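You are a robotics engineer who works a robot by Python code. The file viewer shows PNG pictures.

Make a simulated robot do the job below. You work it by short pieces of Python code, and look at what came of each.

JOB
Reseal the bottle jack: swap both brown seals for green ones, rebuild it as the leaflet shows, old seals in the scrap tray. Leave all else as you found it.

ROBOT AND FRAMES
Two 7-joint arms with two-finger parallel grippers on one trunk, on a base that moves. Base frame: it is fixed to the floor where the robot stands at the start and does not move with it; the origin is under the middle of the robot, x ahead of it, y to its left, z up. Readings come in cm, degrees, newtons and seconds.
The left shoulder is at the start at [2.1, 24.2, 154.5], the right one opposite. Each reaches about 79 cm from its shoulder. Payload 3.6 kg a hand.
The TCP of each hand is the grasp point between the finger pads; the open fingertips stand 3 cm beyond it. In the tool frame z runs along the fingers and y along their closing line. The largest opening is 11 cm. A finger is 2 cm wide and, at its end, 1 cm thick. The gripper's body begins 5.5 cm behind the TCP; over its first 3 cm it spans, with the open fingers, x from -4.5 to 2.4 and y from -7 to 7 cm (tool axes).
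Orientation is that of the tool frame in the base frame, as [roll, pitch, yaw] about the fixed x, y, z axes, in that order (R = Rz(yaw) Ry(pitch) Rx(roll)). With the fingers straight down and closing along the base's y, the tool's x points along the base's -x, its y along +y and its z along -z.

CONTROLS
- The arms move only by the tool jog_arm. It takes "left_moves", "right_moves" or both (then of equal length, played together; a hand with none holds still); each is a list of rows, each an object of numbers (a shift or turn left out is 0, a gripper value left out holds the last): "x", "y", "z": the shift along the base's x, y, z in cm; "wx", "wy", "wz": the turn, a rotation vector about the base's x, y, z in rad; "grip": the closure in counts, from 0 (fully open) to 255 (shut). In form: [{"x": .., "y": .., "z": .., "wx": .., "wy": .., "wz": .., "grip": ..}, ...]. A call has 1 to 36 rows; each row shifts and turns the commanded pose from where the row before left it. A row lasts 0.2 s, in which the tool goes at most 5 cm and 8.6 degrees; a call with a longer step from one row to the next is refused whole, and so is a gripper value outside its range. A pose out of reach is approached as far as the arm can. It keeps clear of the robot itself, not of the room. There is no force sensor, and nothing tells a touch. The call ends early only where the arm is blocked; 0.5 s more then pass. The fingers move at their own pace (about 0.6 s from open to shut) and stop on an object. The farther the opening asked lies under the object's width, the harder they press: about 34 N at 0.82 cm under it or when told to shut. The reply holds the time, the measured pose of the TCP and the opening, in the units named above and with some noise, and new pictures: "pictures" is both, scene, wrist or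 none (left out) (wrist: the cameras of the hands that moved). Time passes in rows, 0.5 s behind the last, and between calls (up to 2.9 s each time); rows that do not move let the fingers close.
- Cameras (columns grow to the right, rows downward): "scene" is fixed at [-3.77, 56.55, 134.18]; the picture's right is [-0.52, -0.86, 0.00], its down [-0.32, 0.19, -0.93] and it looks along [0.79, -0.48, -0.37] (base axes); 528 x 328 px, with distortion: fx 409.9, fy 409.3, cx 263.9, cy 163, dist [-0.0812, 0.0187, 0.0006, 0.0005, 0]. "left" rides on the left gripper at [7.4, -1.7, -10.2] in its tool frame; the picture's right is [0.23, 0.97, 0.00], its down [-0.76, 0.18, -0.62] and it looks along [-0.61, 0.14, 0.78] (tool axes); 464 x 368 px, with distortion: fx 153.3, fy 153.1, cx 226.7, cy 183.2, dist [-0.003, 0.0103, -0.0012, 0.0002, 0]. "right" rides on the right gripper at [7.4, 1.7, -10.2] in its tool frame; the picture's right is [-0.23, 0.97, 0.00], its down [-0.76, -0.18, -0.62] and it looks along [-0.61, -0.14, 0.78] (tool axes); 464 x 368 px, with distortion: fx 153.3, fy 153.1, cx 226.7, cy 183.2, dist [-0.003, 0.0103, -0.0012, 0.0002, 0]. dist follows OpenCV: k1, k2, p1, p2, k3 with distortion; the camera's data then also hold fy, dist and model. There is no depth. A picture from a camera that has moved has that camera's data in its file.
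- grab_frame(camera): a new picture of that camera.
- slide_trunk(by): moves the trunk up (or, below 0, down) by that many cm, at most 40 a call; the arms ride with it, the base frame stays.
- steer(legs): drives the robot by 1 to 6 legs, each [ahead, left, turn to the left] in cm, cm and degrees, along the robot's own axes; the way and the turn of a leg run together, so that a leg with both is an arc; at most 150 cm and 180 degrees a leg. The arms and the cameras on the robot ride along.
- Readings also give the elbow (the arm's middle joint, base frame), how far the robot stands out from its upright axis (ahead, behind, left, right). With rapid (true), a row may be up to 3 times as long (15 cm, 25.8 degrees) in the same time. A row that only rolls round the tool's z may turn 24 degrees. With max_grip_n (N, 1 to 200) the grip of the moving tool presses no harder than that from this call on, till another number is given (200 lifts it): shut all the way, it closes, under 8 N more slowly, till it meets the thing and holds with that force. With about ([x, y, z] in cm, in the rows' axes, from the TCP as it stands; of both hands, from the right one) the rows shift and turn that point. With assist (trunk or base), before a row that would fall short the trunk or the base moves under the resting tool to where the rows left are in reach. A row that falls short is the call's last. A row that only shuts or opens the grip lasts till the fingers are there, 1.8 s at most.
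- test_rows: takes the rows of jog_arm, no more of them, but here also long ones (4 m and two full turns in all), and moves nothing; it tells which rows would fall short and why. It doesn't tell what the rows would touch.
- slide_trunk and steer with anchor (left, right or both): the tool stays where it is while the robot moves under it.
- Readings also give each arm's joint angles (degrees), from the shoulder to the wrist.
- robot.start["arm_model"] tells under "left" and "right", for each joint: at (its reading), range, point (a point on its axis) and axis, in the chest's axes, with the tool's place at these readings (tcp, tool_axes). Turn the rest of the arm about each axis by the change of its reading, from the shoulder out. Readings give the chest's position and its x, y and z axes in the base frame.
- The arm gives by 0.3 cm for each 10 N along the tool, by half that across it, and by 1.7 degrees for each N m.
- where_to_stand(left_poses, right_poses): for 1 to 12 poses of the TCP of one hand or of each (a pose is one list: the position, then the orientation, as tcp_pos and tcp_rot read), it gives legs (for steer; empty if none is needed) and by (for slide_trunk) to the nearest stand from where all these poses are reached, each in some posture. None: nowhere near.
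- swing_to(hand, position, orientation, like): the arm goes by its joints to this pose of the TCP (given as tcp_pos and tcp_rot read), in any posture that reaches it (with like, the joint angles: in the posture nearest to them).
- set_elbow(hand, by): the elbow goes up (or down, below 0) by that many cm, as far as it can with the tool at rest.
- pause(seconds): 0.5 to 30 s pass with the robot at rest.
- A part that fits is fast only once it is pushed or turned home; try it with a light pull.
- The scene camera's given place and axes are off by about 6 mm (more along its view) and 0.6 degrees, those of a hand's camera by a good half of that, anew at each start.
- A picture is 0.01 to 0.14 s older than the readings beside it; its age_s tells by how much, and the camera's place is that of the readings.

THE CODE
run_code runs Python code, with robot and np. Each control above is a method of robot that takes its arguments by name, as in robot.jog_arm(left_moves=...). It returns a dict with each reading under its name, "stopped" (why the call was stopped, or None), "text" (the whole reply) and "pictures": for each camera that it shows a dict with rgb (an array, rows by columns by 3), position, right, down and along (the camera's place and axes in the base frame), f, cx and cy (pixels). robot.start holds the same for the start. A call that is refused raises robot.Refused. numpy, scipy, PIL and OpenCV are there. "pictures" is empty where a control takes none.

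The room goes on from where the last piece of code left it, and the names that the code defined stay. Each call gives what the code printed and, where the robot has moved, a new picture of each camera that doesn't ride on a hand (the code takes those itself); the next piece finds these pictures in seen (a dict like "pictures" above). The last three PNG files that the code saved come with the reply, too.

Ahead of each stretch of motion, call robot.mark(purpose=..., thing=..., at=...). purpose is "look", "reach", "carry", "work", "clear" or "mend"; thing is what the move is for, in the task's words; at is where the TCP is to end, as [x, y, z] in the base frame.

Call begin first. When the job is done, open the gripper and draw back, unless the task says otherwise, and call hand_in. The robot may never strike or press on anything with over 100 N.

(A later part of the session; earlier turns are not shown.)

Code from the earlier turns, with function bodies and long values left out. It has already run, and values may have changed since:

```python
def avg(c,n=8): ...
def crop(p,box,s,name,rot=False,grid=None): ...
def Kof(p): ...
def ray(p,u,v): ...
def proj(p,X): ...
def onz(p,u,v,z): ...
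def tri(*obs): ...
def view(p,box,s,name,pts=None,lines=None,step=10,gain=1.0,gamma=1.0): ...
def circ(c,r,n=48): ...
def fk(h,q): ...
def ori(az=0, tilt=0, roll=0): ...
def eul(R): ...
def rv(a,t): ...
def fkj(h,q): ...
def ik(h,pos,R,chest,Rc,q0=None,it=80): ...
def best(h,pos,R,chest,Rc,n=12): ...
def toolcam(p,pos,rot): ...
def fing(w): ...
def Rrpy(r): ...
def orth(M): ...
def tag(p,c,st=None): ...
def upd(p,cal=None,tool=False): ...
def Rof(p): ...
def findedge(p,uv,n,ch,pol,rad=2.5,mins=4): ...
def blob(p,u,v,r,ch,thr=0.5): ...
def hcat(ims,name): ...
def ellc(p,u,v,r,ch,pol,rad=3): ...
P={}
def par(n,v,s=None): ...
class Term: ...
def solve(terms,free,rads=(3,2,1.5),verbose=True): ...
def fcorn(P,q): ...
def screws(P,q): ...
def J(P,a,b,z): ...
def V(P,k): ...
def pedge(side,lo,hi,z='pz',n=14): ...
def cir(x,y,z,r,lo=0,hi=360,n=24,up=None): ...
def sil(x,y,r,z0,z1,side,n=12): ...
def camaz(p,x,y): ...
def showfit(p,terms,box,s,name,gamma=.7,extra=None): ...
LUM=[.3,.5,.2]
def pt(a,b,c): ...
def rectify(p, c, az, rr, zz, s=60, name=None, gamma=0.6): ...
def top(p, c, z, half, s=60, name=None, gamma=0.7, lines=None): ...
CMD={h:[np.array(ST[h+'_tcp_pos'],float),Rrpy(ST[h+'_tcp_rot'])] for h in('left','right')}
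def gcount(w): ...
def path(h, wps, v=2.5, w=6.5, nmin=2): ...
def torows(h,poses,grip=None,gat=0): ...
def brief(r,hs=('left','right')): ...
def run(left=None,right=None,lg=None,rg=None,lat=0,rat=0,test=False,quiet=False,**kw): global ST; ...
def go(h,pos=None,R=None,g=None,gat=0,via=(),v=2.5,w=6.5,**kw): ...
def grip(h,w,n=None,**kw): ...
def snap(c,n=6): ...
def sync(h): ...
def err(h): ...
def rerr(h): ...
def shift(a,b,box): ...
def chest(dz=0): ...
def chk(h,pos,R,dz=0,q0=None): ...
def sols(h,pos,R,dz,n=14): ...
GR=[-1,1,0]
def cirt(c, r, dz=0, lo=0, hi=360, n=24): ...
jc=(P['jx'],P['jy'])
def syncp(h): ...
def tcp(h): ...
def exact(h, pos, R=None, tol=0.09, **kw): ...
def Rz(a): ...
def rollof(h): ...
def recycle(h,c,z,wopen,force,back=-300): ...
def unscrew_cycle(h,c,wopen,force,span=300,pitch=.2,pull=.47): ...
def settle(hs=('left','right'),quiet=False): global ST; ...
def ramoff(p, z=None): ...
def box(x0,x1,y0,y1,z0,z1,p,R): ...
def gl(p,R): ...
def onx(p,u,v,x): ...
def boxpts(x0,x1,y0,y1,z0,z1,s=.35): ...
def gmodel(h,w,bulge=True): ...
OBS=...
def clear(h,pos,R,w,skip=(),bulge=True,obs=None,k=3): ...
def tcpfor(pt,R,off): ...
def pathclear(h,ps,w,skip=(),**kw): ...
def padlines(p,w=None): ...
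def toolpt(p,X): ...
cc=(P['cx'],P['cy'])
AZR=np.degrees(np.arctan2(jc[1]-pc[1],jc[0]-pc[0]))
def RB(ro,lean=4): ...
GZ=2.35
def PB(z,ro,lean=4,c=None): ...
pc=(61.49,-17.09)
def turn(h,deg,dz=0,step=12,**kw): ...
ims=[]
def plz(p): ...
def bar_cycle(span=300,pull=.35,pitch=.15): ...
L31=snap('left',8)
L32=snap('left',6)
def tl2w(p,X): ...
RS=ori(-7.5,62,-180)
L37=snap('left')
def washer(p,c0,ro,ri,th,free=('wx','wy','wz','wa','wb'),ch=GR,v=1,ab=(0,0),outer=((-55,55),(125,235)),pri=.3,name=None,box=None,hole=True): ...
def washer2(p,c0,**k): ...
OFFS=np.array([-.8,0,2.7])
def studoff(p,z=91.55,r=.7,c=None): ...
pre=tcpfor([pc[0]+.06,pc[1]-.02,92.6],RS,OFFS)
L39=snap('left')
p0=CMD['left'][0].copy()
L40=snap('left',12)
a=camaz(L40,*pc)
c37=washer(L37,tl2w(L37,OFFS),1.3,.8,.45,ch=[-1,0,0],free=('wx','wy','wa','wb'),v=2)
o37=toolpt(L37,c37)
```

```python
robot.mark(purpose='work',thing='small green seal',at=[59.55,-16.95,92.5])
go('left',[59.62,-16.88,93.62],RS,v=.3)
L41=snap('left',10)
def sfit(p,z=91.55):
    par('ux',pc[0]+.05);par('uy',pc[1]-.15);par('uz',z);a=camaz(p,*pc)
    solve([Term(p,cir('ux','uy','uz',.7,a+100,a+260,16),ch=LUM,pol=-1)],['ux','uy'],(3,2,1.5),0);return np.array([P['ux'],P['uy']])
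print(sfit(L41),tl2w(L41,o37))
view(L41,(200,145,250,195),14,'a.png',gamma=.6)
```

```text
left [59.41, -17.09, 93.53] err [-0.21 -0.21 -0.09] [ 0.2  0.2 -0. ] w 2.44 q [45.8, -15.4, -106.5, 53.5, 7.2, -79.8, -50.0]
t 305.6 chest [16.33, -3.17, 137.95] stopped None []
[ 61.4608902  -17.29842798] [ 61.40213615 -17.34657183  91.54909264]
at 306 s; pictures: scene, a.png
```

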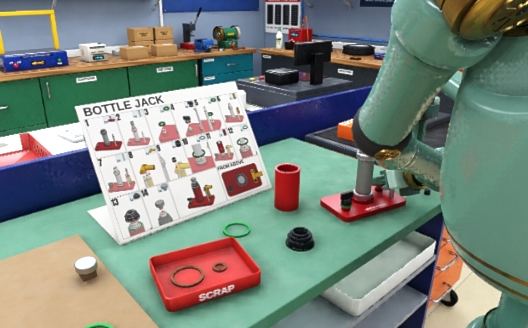

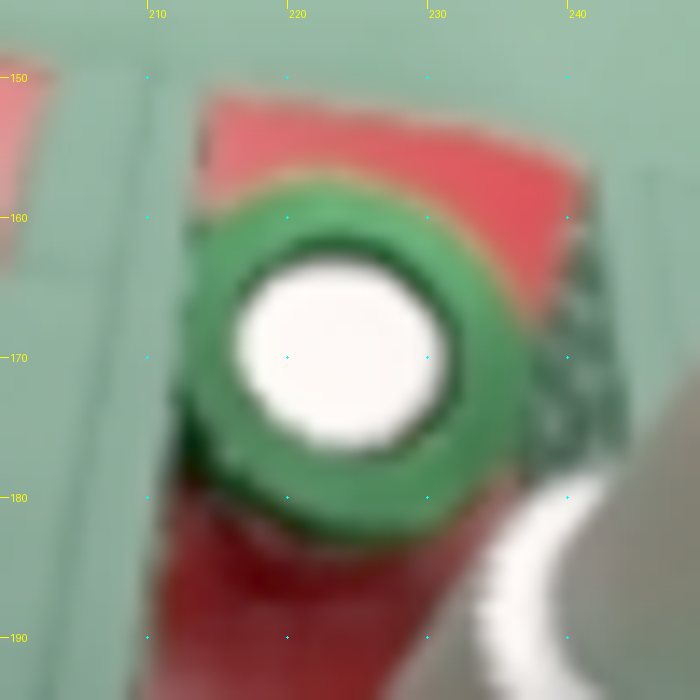

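```python
go('left',[59.52,-16.95,92.5],RS,v=.4)
L42=snap('left',10)
print(sfit(L42),tl2w(L42,o37))
view(L42,(170,120,290,220),8,'a.png',gamma=.7)
view(L32,(170,120,290,220),8,'b.png',gamma=.7)
```

```text
left [59.58, -16.96, 92.83] err [ 0.06 -0.01  0.33] [ 0.2 -0.4  0. ] w 2.44 q [44.8, -16.6, -107.5, 50.1, 5.5, -78.1, -49.0]
t 306.6 chest [16.22, -3.07, 138.07] stopped None []
[ 61.71680395 -17.2001285 ] [ 61.59335733 -17.21351881  90.87026788]
at 307 s; pictures: scene, a.png, b.png
```

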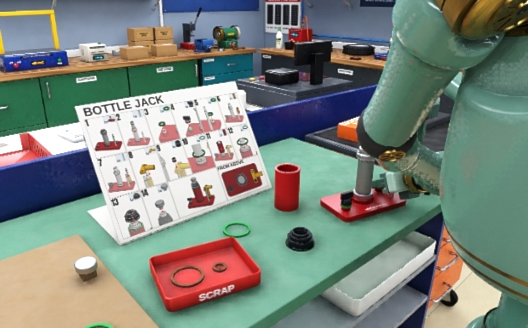

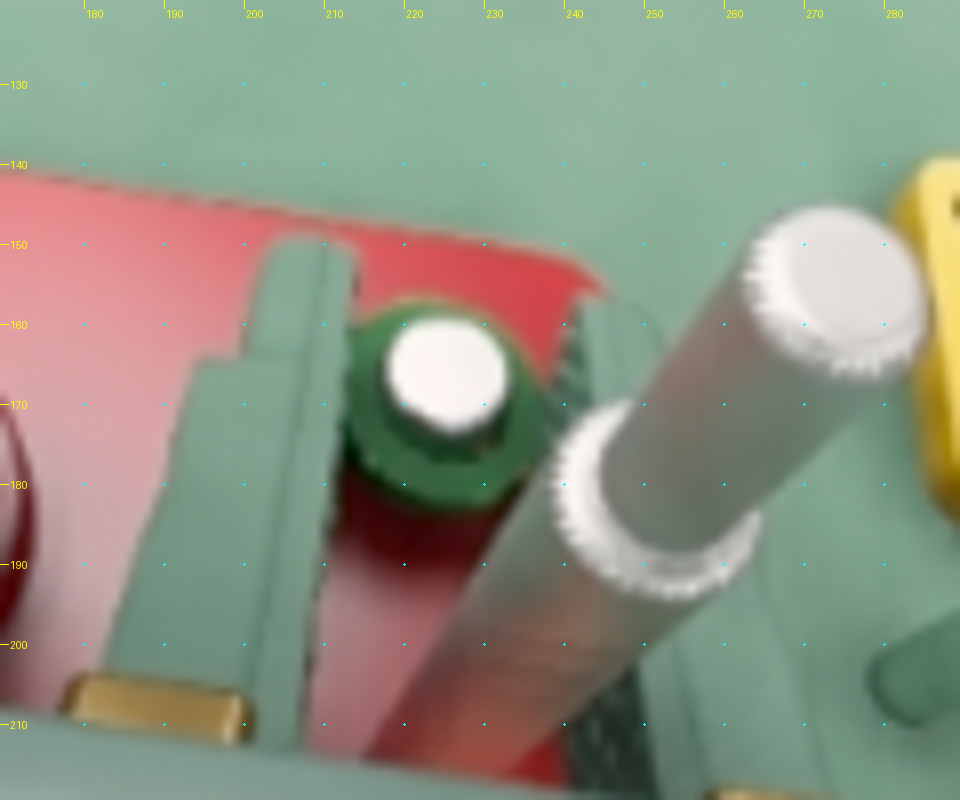

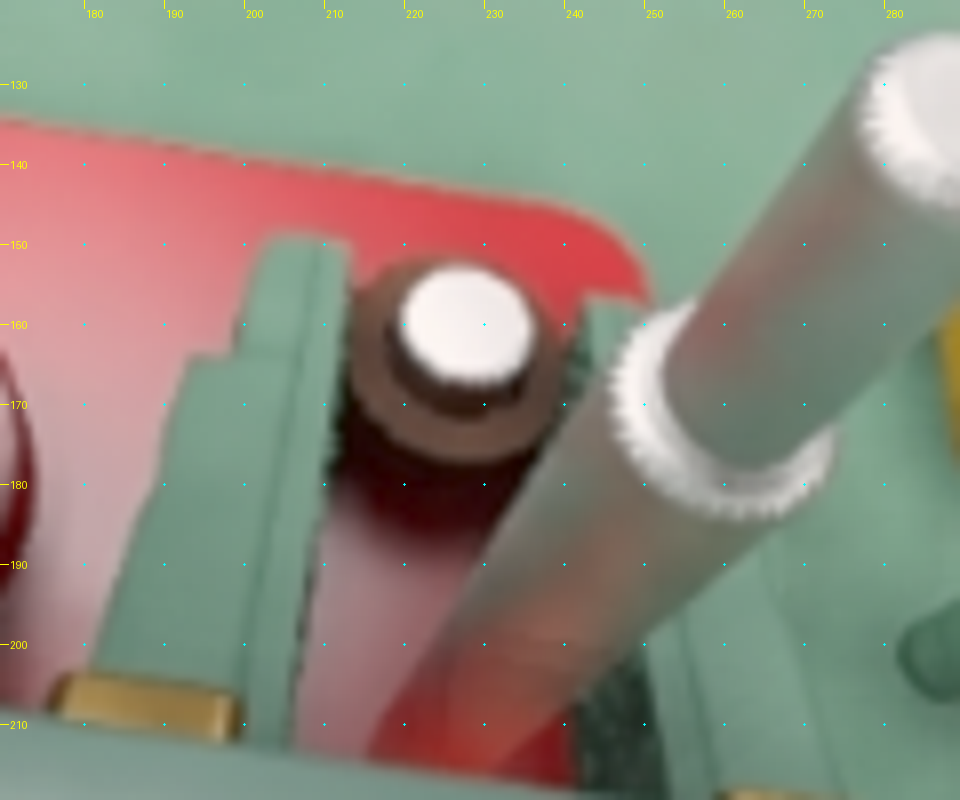

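```python
robot.mark(purpose='clear',thing='small green seal',at=[59.4,-16.9,104.5])
run(left=[(np.array([59.5,-16.92,92.75]),RS)]*2,lg=3.6)
L43=snap('left',10)
print(sfit(L43))
view(L43,(170,120,290,220),8,'a.png',gamma=.6)
view(L31,(170,120,290,220),8,'b.png',gamma=.6)
```

```text
left [59.51, -16.88, 92.7] err [ 0.01  0.04 -0.05] [ 0.4 -0.1  0.1] w 3.62 q [44.9, -16.5, -107.3, 50.5, 6.1, -78.3, -49.5]
t 307.3 chest [16.27, -3.12, 138.06] stopped None []
[ 61.61915578 -17.03188928]
at 307 s; pictures: scene, a.png, b.png
```

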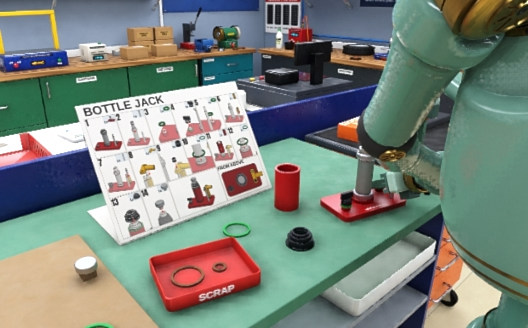

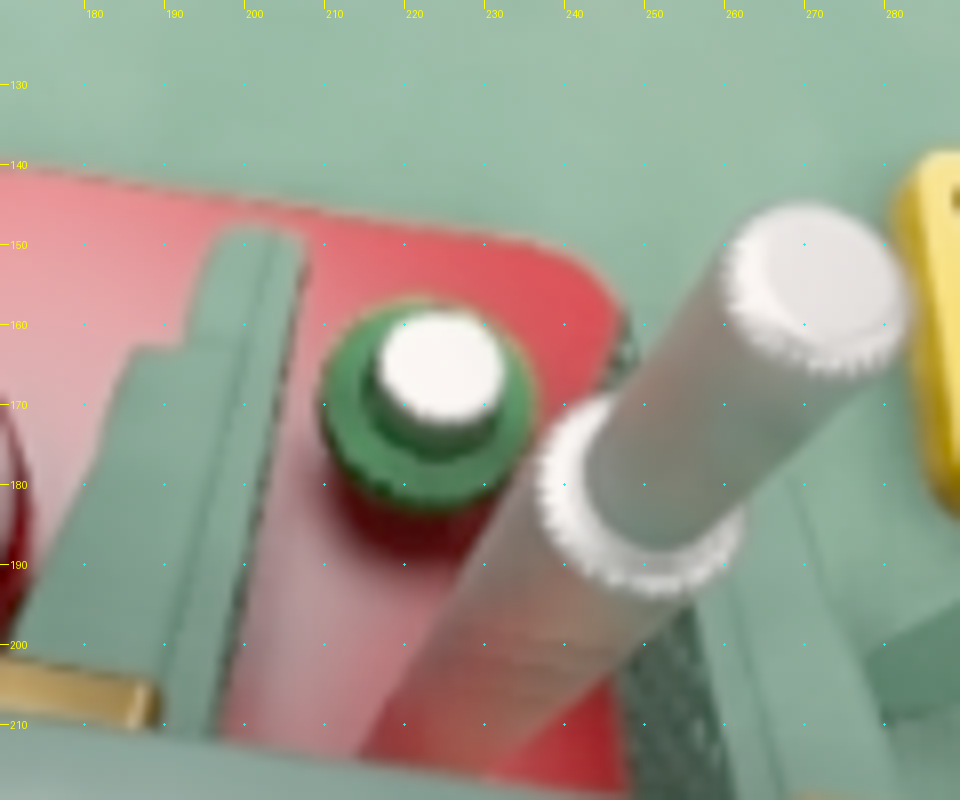

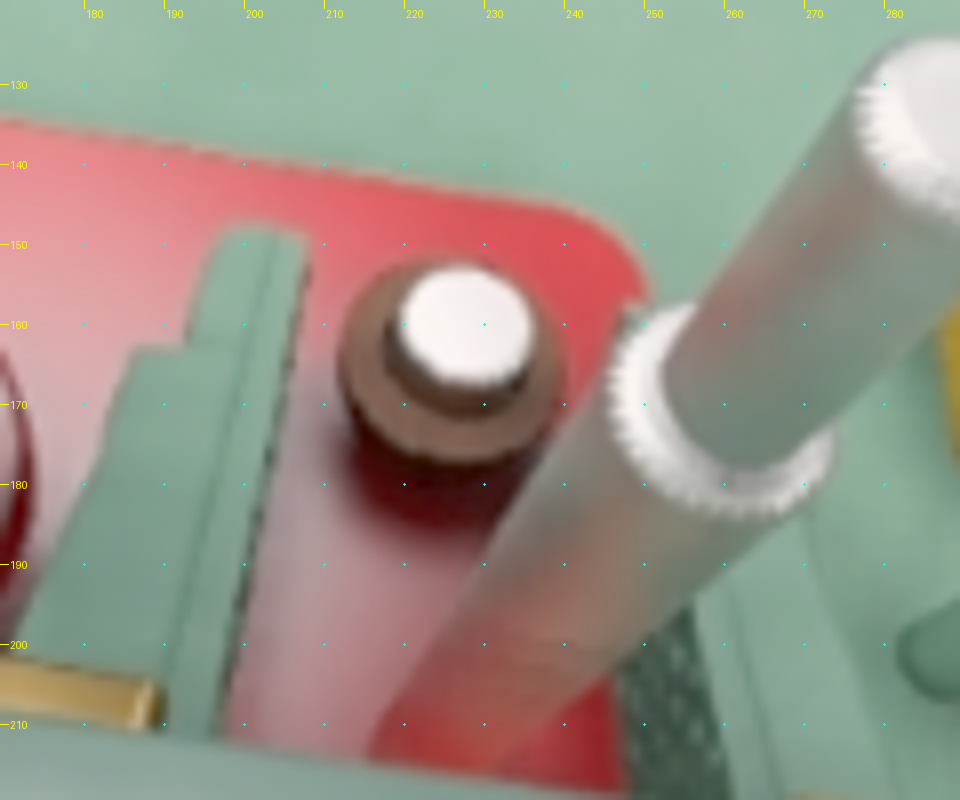

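```python
gb=np.array([46.7,55.4,89.25])
print(robot.start['arm_model']['left'] if False else '')
for az in (15,25,35,45,55):
    R=ori(az,52,-180)
    print(az,chk('left',tcpfor(gb,R,[-.8,0,2.7]),R,dz=-4,q0=[45,69,-107,62,-62,-37,11]),chk('left',tcpfor(gb,R,[-.8,0,2.7])+[0,0,10],R,dz=0,q0=[45,69,-107,62,-62,-37,11]))
am=robot.start['arm_model']
print([j['range'] for j in am['left']['joints']] if 'joints' in am['left'] else am['left'])
Rb2=snap('right',10)
view(Rb2,(195,115,260,190),12,'a.png',gamma=.7)
print(AZR,GZ)
```

```text
15 (array([  42.2,   87.4, -109.4,   95.2,  -45.5,  -41.5,  -11.6]), 0.0, array([ 20.,  52., 130.])) (array([  48.3,   98. , -107.6,  105.8,  -41. ,  -34. ,  -23.9]), 0.0, array([ 17.,  52., 138.]))
25 (array([  41.2,   86.3, -106.9,   99.4,  -25.8,  -48.7,  -19.8]), 0.0, array([ 21.,  52., 130.])) (array([  47.9,   96.6, -106.2,  109.9,  -19.9,  -44.1,  -32. ]), 0.0, array([ 17.,  52., 138.]))
35 (array([  40.7,   84.5, -104.4,  102.2,   -9.3,  -57.7,  -23. ]), 0.0, array([ 21.,  52., 129.])) (array([  48.1,   94.3, -104.7,  112.8,   -3.6,  -55.6,  -33.5]), 0.0, array([ 18.,  52., 137.]))
45 (array([  41.3,   82. , -102.4,  103.7,    5. ,  -67.3,  -22.7]), 0.0, array([ 22.,  52., 128.])) (array([  48.6,   91.3, -102.8,  114.3,   10.4,  -67.5,  -31.2]), 0.0, array([ 19.,  52., 136.]))
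55 (array([  42.4,   79. , -100.5,  103.8,   18.1,  -76.8,  -20.2]), 0.01, array([ 24.,  51., 127.])) (array([  49.5,   87.8, -100.8,  114.4,   23.4,  -79. ,  -26.7]), 0.0, array([ 21.,  52., 135.]))
{'at': [21.69, -9.04, -27.06, 80.39, 49.37, -130.31, 76.1], 'range': [[-66.0, 170.0], [-23.0, 147.0], [-147.0, 147.0], [2.0, 144.0], [-164.0, 164.0], [-164.0, 164.0], [-172.0, 172.0]], 'point': [[1.94, 17.38, 0.02], [1.94, 24.18, 0.02], [5.36, 22.71, -8.56], [15.67, 17.97, -27.45], [24.17, 13.41, -28.09], [40.83, 4.22, -23.45], [40.85, 4.22, -28.95]], 'axis': [[0.0, -1.0, 0.0001], [0.9291, 0.0, 0.3699], [-0.3653, 0.1572, 0.9175], [-0.4745, -0.8795, -0.0382], [-0.8507, 0.4692, -0.2371], [-0.8418, -0.2087, 0.4978], [-0.0027, -0.0003, 1.0]], 'slides': [False, False, False, False, False, False, False], 'tcp': [40.89, 4.23, -42.45], 'tool_axes': [[-1.0, -0.0006, -0.0027], [-0.0006, 1.0, 0.0003], [0.0027, 0.0003, -1.0]]}
102.39314491002067 2.35
at 307 s; pictures: a.png
```

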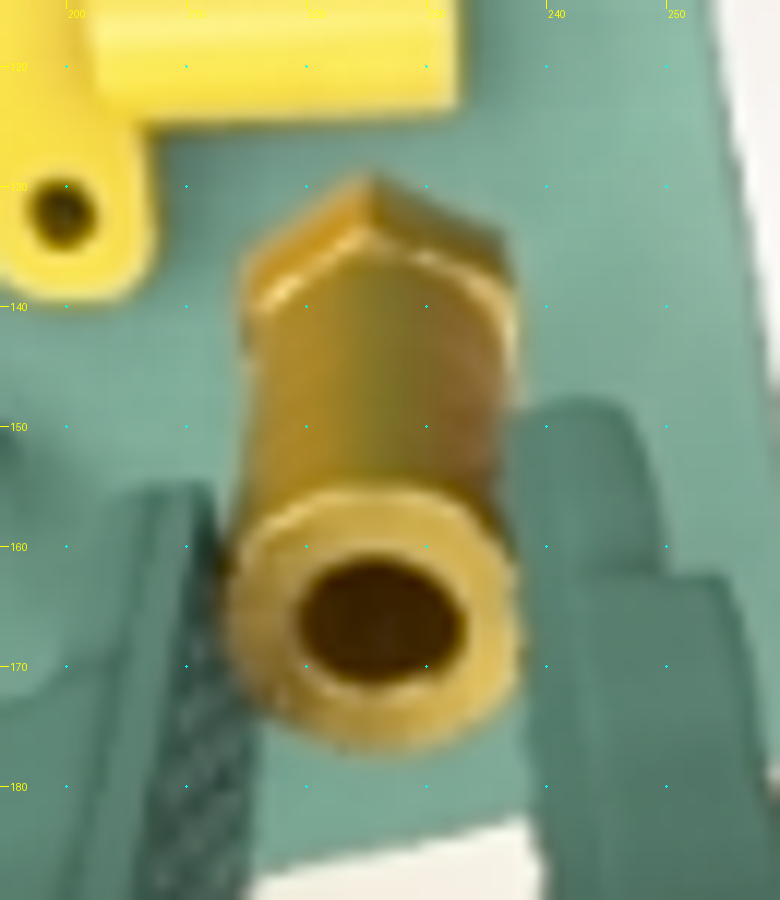

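```python
p=Rb2
top0=tl2w(p,[0,0,1.92])
for k,val in zip('xyz',top0):par('b'+k,val)
par('ba',0);par('bb',0);par('bo',1.17);par('bi',.635)
a=camaz(p,top0[0],top0[1])
YB=[1,0,-1]
T=[Term(p,cirt('b','bi',0),ch=LUM,pol=1,name='bore'),Term(p,cirt('b','bo',0,a+125,a+235,12),ch=YB,pol=-1,name='far')]
solve(T,['bx','by','bi','bo'],(3,2,1.5),2)
tp=np.array([P['bx'],P['by'],P['bz']]);print('top in tool',toolpt(p,tp))
# hex foot corners picked in the picture
for nm,uv in dict(c0=(225.2,128.6),cl=(214.3,135.8),cr=(236.0,133.6)).items():
    print(nm,toolpt(p,onz(p,*uv,p['tp'][2]-7.67)).round(2))
for nm,uv in dict(c0=(224.8,133.3),cl=(214.6,140.4),cr=(237.0,138.3)).items():
    print(nm,[toolpt(p,onz(p,*uv,p['tp'][2]-zz)).round(2) for zz in (6.5,6.7,6.9)])
ax=lambda z,r:circ(tl2w(p,[0,0,z]),r)
view(p,(195,115,260,190),12,'a.png',gamma=.7,lines=[ax(1.92,1.17),ax(1.92,.635),ax(7.67,1.39),ax(6.7,1.39),ax(6.7,1.17)])
Sx=snap('scene',10)
view(Sx,(395,125,435,175),16,'b.png',gamma=.7,lines=[ax(1.92,1.17),ax(7.67,1.39)],step=5)
```

```text
bx=62.93(0.02), by=-30.92(0.01), bi=0.63(0.01), bo=1.24(0.02)
bore:24/-0.01/0.30; far:12/-0.00/0.08
top in tool [-0.04050638  0.02519842  1.92014139]
c0 [1.55 0.21 7.66]
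cl [ 1.   -1.26  7.67]
cr [0.69 1.33 7.67]
c0 [array([1.44, 0.16, 6.5 ]), array([1.37, 0.14, 6.7 ]), array([1.3 , 0.12, 6.9 ])]
cl [array([ 0.89, -1.17,  6.5 ]), array([ 0.81, -1.21,  6.7 ]), array([ 0.73, -1.25,  6.9 ])]
cr [array([0.57, 1.38, 6.5 ]), array([0.49, 1.37, 6.7 ]), array([0.41, 1.37, 6.9 ])]
at 307 s; pictures: a.png, b.png
```

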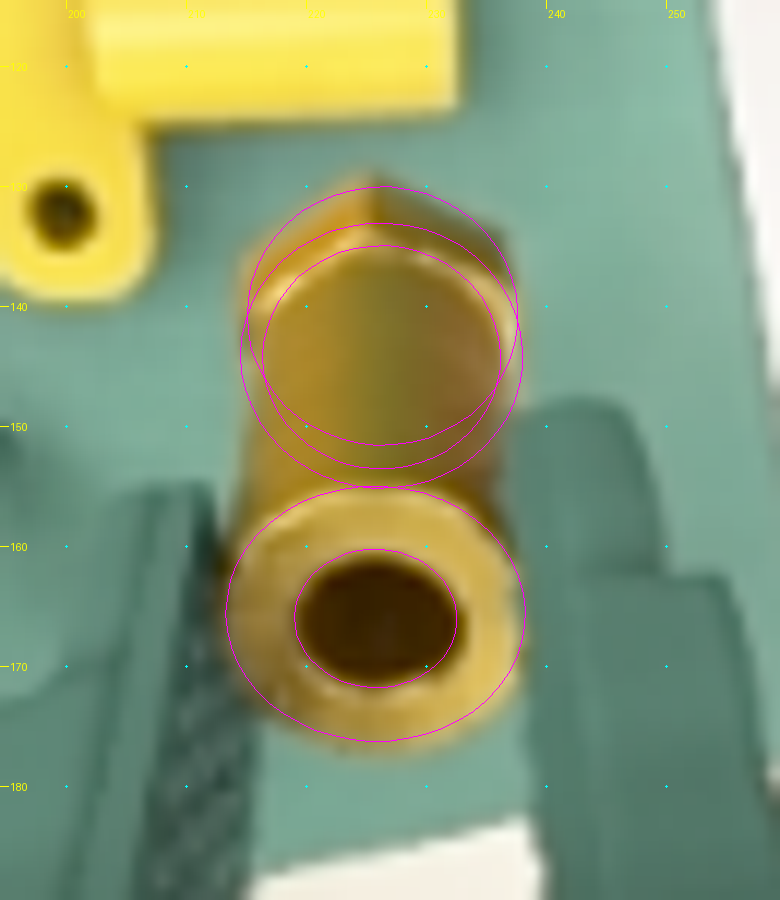

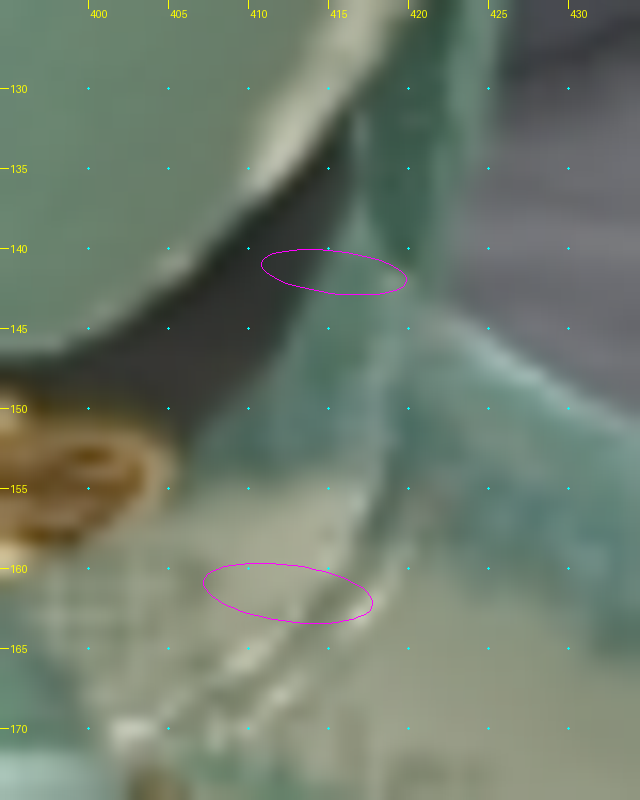

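```python
RG=ori(20,52,-180)
hov=tcpfor(gb,RG,[-.8,0,2.7])+[0,0,9];print(hov)
ps1=path('left',[([59.45,-16.85,103.8],RS),([55.5,-16.3,105.2],RS),([53.4,-14,105.3],RS),([53.4,2,105.5],ori(-5,62,-180)),([49,35,103],ori(10,56,-180)),(hov,RG)],v=3.6,w=6.5)
print(len(ps1),pathclear('left',ps1[:14],3.6),pathclear('left',ps1[14:],7.6))
t=run(left=ps1,test=True)
print([ (i,p.round(1)) for i,(p,R) in enumerate(ps1)][10:16])
if 'every row' in t:
    robot.mark(purpose='clear',thing='small green seal',at=hov.round(1).tolist())
    run(left=ps1,lg=7.6,lat=15)
    robot.mark(purpose='carry',thing='brass pump barrel',at=[63,-31,106.6])
    ST=robot.slide_trunk(by=5);sync('left');CMD['right'][0]=tcp('right');brief(ST)
    L44=snap('left');view(L44,(0,0,464,368),2,'a.png',step=40,gamma=.7)
```

```text
[ 45.16350873  54.84076291 100.54269459]
29 [((0.9, 'fing', 'post'), 1), ((0.92, 'fing', 'post'), 0), ((1.2, 'fing', 'pin'), 2)] [((9.91, 'fing', 'floor'), 14), ((10.1, 'fing', 'floor'), 13), ((10.47, 'fing', 'nut'), 3)]
29 rows: every row is in reach
[(10, array([ 53.4,  -1.2, 105.5])), (11, array([ 53.4,   2. , 105.5])), (12, array([ 53. ,   5.3, 105.2])), (13, array([ 52.5,   8.6, 105. ])), (14, array([ 52.1,  11.9, 104.8])), (15, array([ 51.6,  15.2, 104.5]))]
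left [45.07, 54.91, 100.38] err [-0.09  0.07 -0.16] [ 0.1  0.  -0. ] w 7.65 q [41.8, 95.8, -102.7, 106.9, -30.8, -40.6, -25.9]
t 313.6 chest [16.37, -3.05, 137.89] stopped None []
left [45.15, 55.01, 105.35] err [0. 0. 0.] [0. 0. 0.] w 7.65 q [20.1, 95.0, -82.7, 106.4, -29.9, -41.9, -24.1]
right [62.9, -30.75, 106.52] err [0. 0. 0.] [0. 0. 0.] w 2.28 q [30.7, -3.3, 10.7, 83.8, 111.1, 147.8, -78.8]
t 314.8 chest [15.82, -2.93, 143.02] stopped None []
at 315 s; pictures: scene, a.png
```

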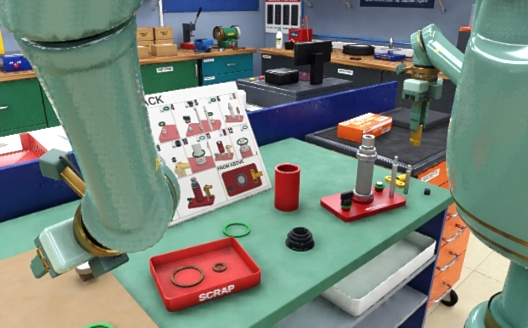

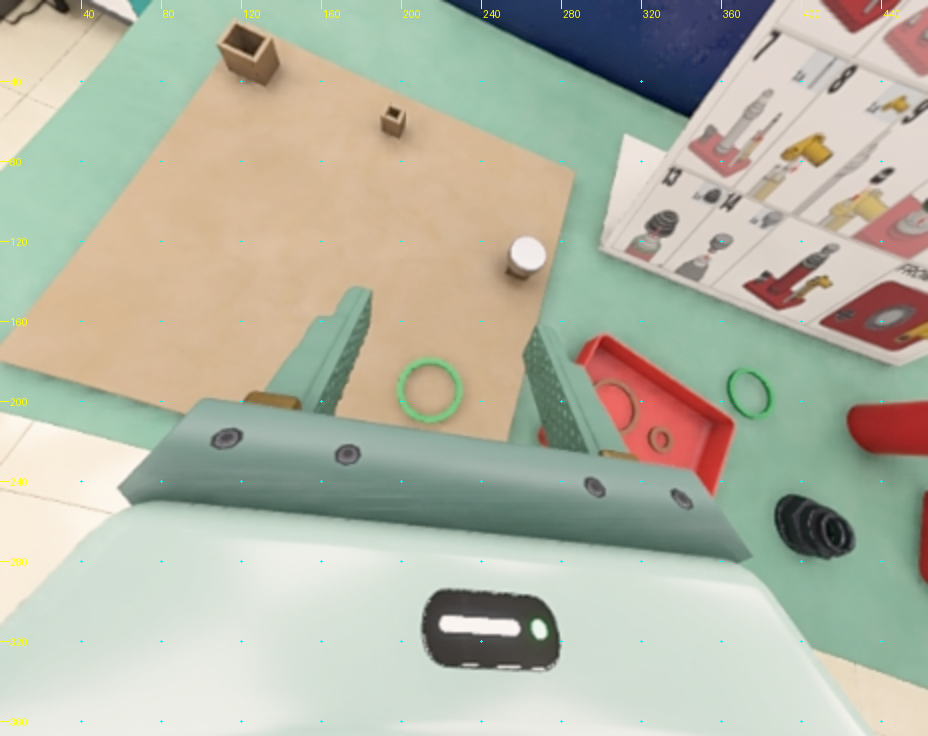

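```python
OBS['stud']=(61.49,-17.09,.7,90.6,91.6)
for ro in (157,150,145,55,50,47):
    print(ro,clear('right',np.array([*pc,98.8]),ori(0,0,ro),2.28,k=2))
Rv=ori(0,0,150)
ps=path('right',[([pc[0],pc[1],105.6],Rv)],v=3,w=8)
t=run(right=ps+path('right',[([pc[0],pc[1],105.6],Rv)],v=3,w=8)[-1:]+[(np.array([*pc,z]),Rv) for z in (102,98.6)]+[(np.array([*pc,98.6]),ori(0,0,r)) for r in range(130,40,-20)],test=True)
if 'every row' in t:
    robot.mark(purpose='carry',thing='brass pump barrel',at=[61.5,-17.1,99.0])
    run(right=ps);settle(('right',))
    R27=snap('right',10)
    view(R27,(150,70,310,200),6,'a.png',gamma=.7,lines=[circ([*pc,91.55],.7),circ([*pc,90.7],1.31),circ([*cc,100.15],.35),circ([*jc,105.62],1.39)])
```

```text
157 [(0.69, 'rail', 'ram'), (1.36, 'rail', 'thr')]
150 [(1.13, 'bulge', 'ram'), (1.32, 'rail', 'ram')]
145 [(0.84, 'bulge', 'ram'), (1.49, 'bulge', 'thr')]
55 [(1.14, 'bulge', 'ram'), (1.18, 'fing', 'post')]
50 [(0.84, 'rail', 'ram'), (1.29, 'fing', 'post')]
47 [(0.59, 'rail', 'ram'), (1.35, 'rail', 'thr')]
14 rows: every row is in reach
right [61.54, -16.96, 105.79] err [0.05 0.13 0.19] [ 0.3  0.1 -0.5] w 2.28 q [27.7, -8.2, -9.0, 84.2, 118.2, 146.1, -17.7]
t 317.0 chest [15.8, -2.93, 142.98] stopped None []
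right [61.56, -17.0, 105.79] err [0.07 0.09 0.19] [ 0.3  0.1 -0.4] w 2.28 q [27.7, -8.2, -9.0, 84.2, 118.3, 146.1, -17.8]
t 317.5 chest [15.81, -2.94, 142.98] stopped None []
at 318 s; pictures: scene, a.png
```

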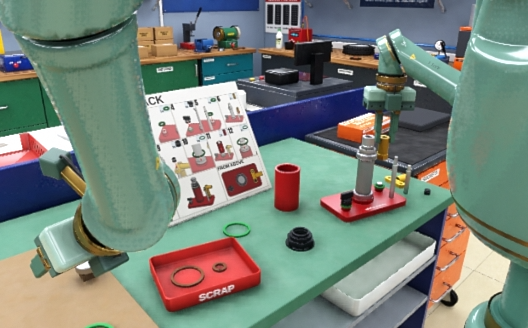

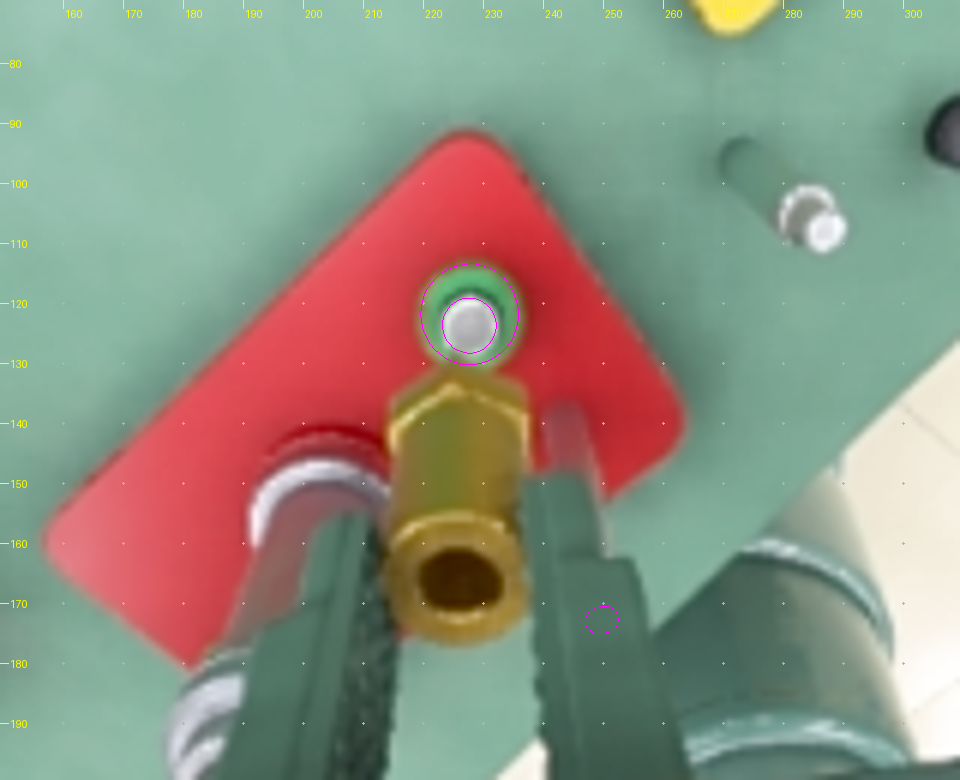

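```python
def sealfit(p,lo=0,hi=360,z=90.7,r=1.31):
    par('ux',pc[0]);par('uy',pc[1]);par('uz',z);a=camaz(p,*pc)
    solve([Term(p,cir('ux','uy','uz',r,a+lo,a+hi,20),ch=GR,pol=-1)],['ux','uy'],(3,2,1.5),0);return np.array([P['ux'],P['uy']])
s1=studoff(R27);print(s1,sealfit(R27),sealfit(R27,-80,80))
BB=np.array([.02,-.02,7.67]);print('barrel foot',tl2w(R27,BB))
d=s1-tl2w(R27,BB)[:2];print(d)
tgt=np.array([CMD['right'][0][0]+d[0],CMD['right'][0][1]+d[1],99.9])
go('right',tgt,Rv,v=1.8);settle(('right',))
R28=snap('right',10);S15=snap('scene',12)
print('barrel foot',tl2w(R28,BB))
view(R28,(170,90,290,200),8,'a.png',gamma=.7,lines=[circ([*pc,91.55],.7),circ([*pc,90.7],1.31),circ([*cc,100.15],.35),circ([*jc,91.5],2.35)])
view(S15,(360,150,410,205),16,'b.png',gamma=.7,step=5,lines=[circ([*pc,91.55],.7),circ(tl2w(R28,BB),1.4)])
```

```text
[ 61.44031995 -17.07597704] [ 61.42487504 -17.08268301] [ 61.46169702 -17.11402379]
barrel foot [ 61.57782699 -16.95623013  98.12009346]
[-0.13750704 -0.11974692]
right [61.4, -17.02, 100.04] err [0.05 0.19 0.14] [ 0.3  0.1 -0.4] w 2.28 q [24.8, -10.3, -5.2, 76.9, 127.6, 127.2, -7.5]
t 318.9 chest [15.8, -2.91, 142.98] stopped None []
right [61.07, -17.03, 100.27] err [-0.28  0.18  0.37] [ 0.3  0.1 -0.4] w 2.28 q [24.6, -10.3, -5.3, 77.3, 127.5, 127.4, -7.6]
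t 319.4 chest [15.8, -2.93, 142.98] stopped None []
barrel foot [ 61.08782699 -16.98623013  92.60009346]
at 319 s; pictures: scene, a.png, b.png
```

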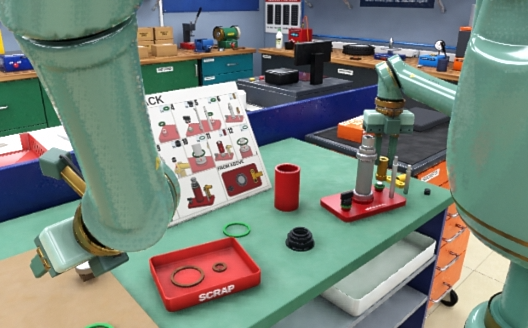

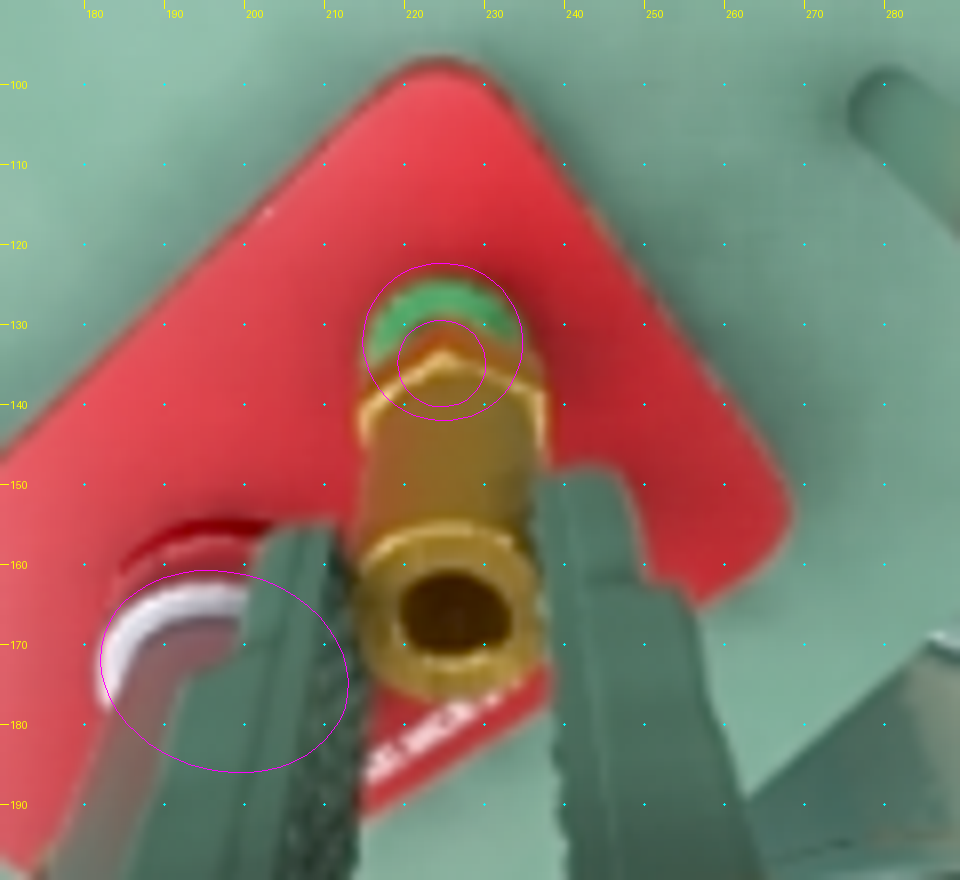

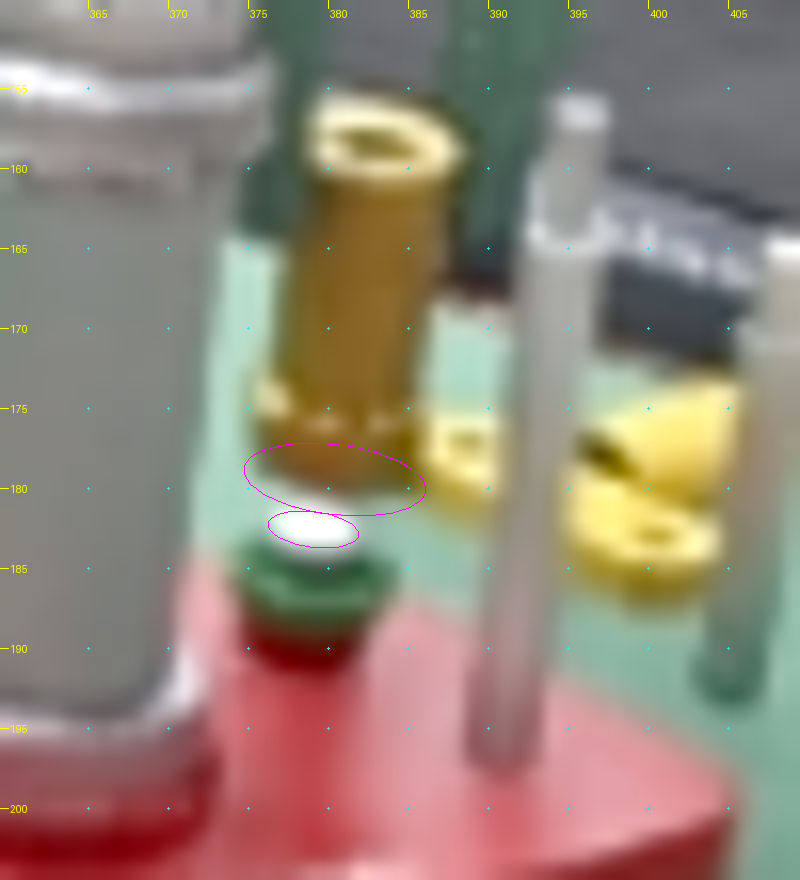

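```python
r=robot.grab_frame(camera='right');print({k:r[k] for k in r if k.startswith('right')})
s2=sealfit(R28,-65,65);s27=sealfit(R27,-65,65);print(s2,s27,s2-s27+s1,'foot',tl2w(R28,BB))
# cylinder foot as a second mark
def footfit(p):
    par('ux',jc[0]);par('uy',jc[1]);par('uz',91.5);a=camaz(p,*jc)
    solve([Term(p,cir('ux','uy','uz',2.35,a-85,a+10,14),ch=[0,1,0],pol=-1)],['ux','uy'],(3,2,1.5),0);return np.array([P['ux'],P['uy']])
print(footfit(R27),footfit(R28),jc)
```

```text
{}
[ 61.2856384  -16.98538948] [ 61.46048644 -17.11304359] [ 61.26547191 -16.94832293] foot [ 61.08782699 -16.98623013  92.60009346]
[59.83151671 -9.86816074] [59.52309522 -9.79598728] (np.float64(59.86716516405873), np.float64(-9.832784544558809))
at 319 s; pictures: none, as the robot has not moved
```

```python
robot.mark(purpose='work',thing='brass pump barrel',at=[61.4,-17.05,98.9])
go('right',[61.39,-17.22,98.9],Rv,v=.4)
R29=snap('right',10);S16=snap('scene',12)
print('foot',tl2w(R29,BB),'seal',sealfit(R29,-50,50),'cyl',footfit(R29))
view(R29,(190,100,270,190),10,'a.png',gamma=.7)
view(S16,(360,150,410,205),16,'b.png',gamma=.7,step=5)
```

```text
right [61.31, -17.36, 99.16] err [-0.08 -0.14  0.26] [ 0.3  0.2 -0.4] w 2.28 q [24.7, -10.8, -3.9, 75.2, 128.6, 124.0, -6.4]
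t 320.5 chest [15.79, -2.94, 142.98] stopped None []
foot [ 61.31628096 -17.30945611  91.49011696] seal [ 61.44022853 -17.27193533] cyl [60.02688222 -9.62933064]
at 321 s; pictures: scene, a.png, b.png
```

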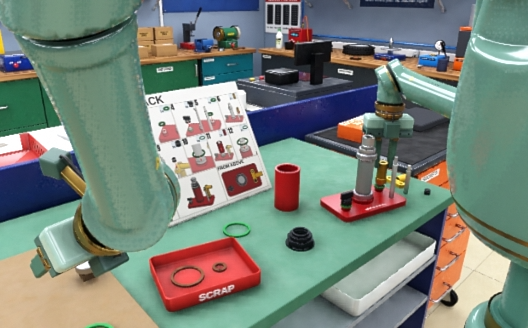

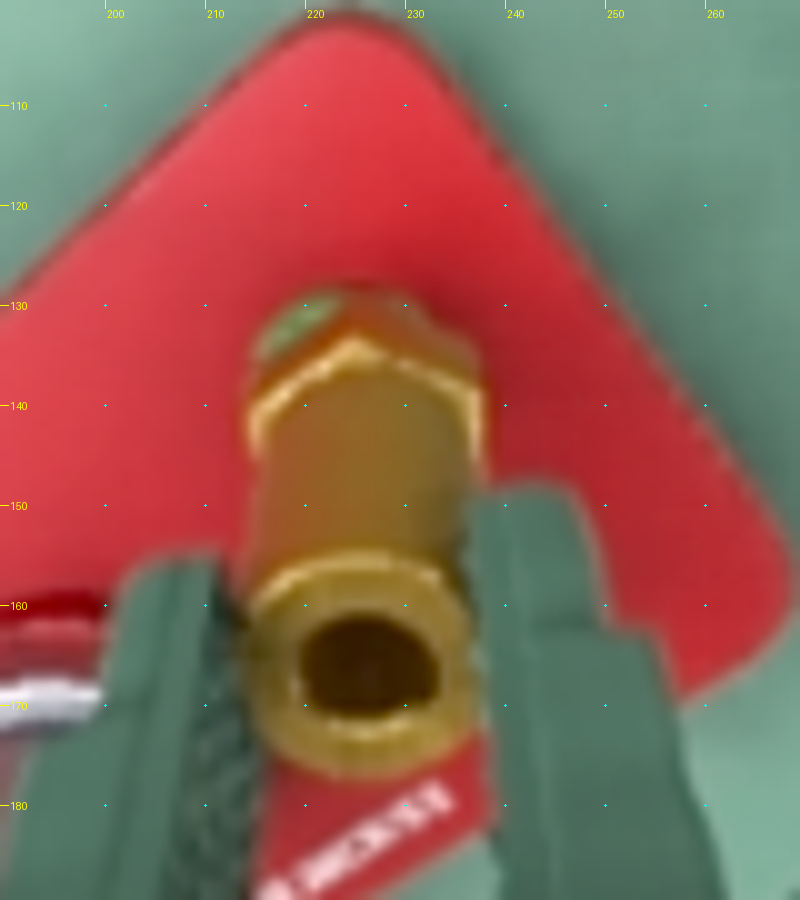

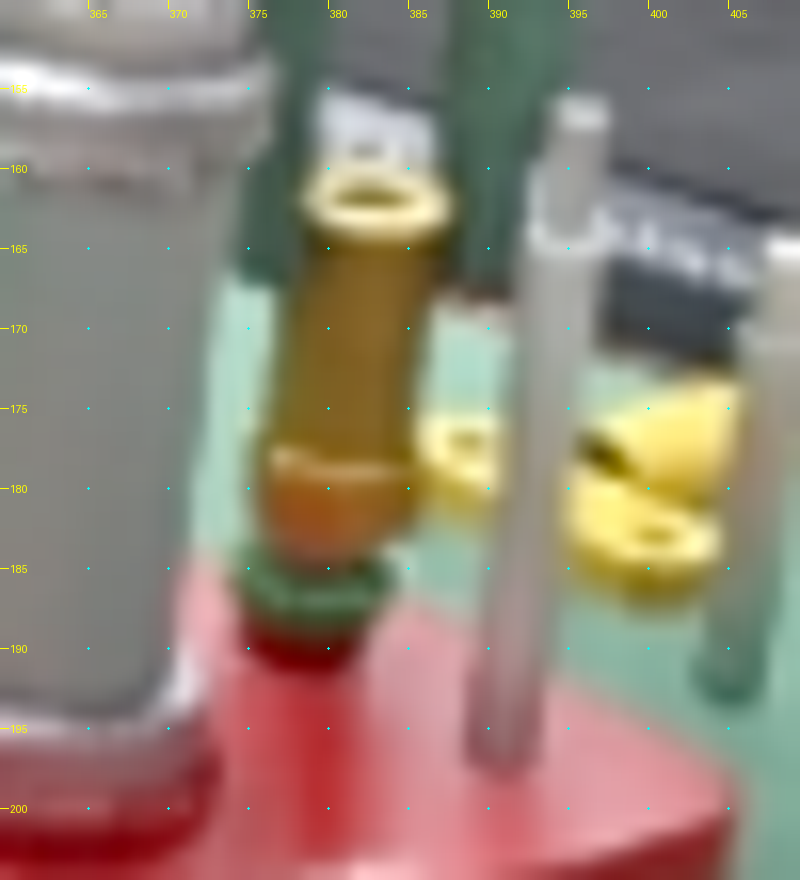

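```python
def seg(a,b,z,n=10,out=1):
    a=np.array(a,float);b=np.array(b,float)
    def fn(P,q):
        t=np.linspace(0,1,n)[:,None];X=np.c_[a+t*(b-a),np.full(n,z)]+[P['ox'],P['oy'],P['oz']];d=np.r_[(b-a)/np.linalg.norm(b-a),0]
        return X,np.tile(d,(n,1)),np.tile(np.array([d[1],-d[0],0])*out,(n,1))
    return fn
def edgepts(p,a,b,z,n=14,out=1,ch=[1,-1,0]):
    for k in('ox','oy','oz'):par(k,0)
    X,T,N=seg(a,b,z,n,out)(P,p);uv=proj(p,X);nn=proj(p,X+.05*N)-uv;tt=proj(p,X+.05*T)-uv;tt/=np.linalg.norm(tt,axis=1)[:,None];nn=nn-tt*(nn*tt).sum(1)[:,None];nn/=np.linalg.norm(nn,axis=1)[:,None]
    e=findedge(p,uv,nn,ch,-1,rad=4);e=e[~np.isnan(e[:,0])]
    return np.array([onz(p,*q,z) for q in e])
im=[top(p,[62,-15],89.4,8,50) for p in (R27,R29)];hcat(im,'a.png')
```

```text
at 321 s; pictures: a.png
```

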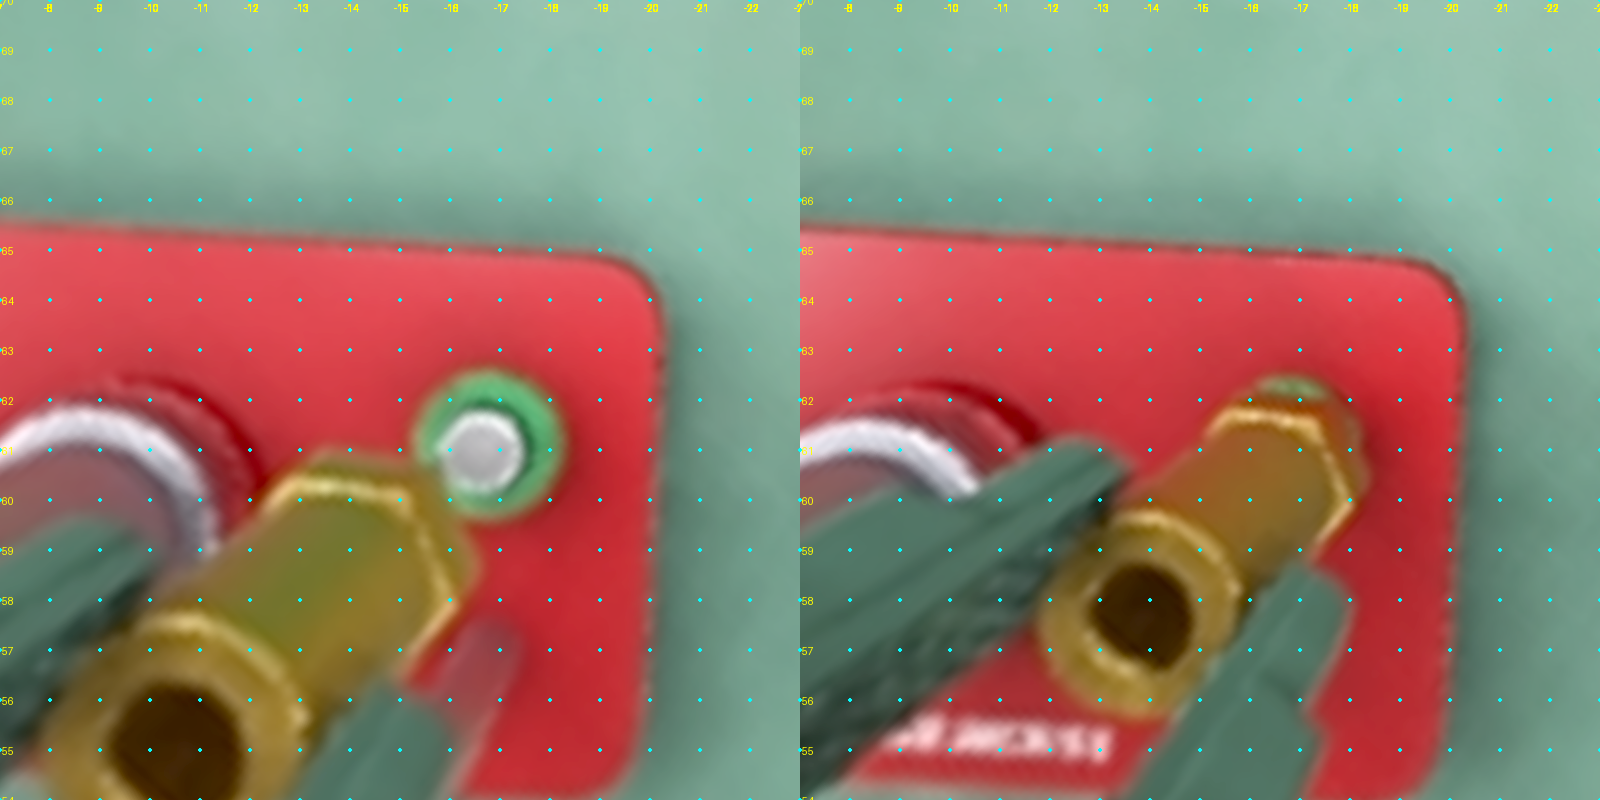

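```python
cs,sn=np.cos(np.radians(-3.1)),np.sin(np.radians(-3.1));ex=np.array([cs,sn]);ey=np.array([-sn,cs])
def plateoff(p):
    A=edgepts(p,[65.3,-11],[64.93,-18],89.4,out=-1);B=edgepts(p,[63,-20.28],[57,-19.95],89.4,out=-1)
    return np.array([np.median((A[:,:2]-pc)@ex),np.median((B[:,:2]-pc)@ey)]),len(A),len(B)
o27=plateoff(R27);print(o27)
def studnow(p):
    d=plateoff(p)[0]-o27[0];return s1+d[0]*ex+d[1]*ey
for p in (R28,R29): print(plateoff(p),studnow(p),tl2w(p,BB))
for n in ('R23','R24','R25','R26'):
    p=globals()[n];print(n,p['tp'],np.degrees(np.arctan2(-p['tR'][1,0],-p['tR'][0,0])).round(1))
```

```text
(array([ 3.51503356, -3.05716576]), 14, 14)
(array([ 3.35287728, -2.93468374]), 14, 14) [ 61.28502464 -16.94490504] [ 61.08782699 -16.98623013  92.60009346]
(array([ 3.4477702 , -3.10858523]), 14, 14) [ 61.37037432 -17.12368375] [ 61.31628096 -17.30945611  91.49011696]
R23 [ 58.91 -24.32  96.98] -92.9
R24 [ 59.02 -24.52  96.18] -92.9
R25 [ 58.88 -24.67  96.12] -92.9
R26 [ 58.87 -24.66  96.12] -92.9
at 321 s; pictures: none, as the robot has not moved
```

```python
go('right',[61.42,-17.06,98.7],Rv,via=[([61.42,-17.05,98.95],Rv)],v=.2)
R30=snap('right',10);S16=snap('scene',12)
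print('foot',tl2w(R30,BB),'stud',studnow(R30))
view(R30,(190,100,270,190),10,'a.png',gamma=.7)
view(S16,(360,150,410,205),16,'b.png',gamma=.7,step=5)
```

```text
right [61.52, -17.15, 99.12] err [ 0.1  -0.09  0.42] [ 0.2  0.2 -0.4] w 2.28 q [25.2, -11.0, -3.8, 74.3, 128.6, 123.7, -6.2]
t 321.7 chest [15.67, -3.01, 143.05] stopped None []
foot [ 61.5195066  -17.11100199  91.45004701] stud [ 61.47175716 -17.02602494]
at 322 s; pictures: scene, a.png, b.png
```

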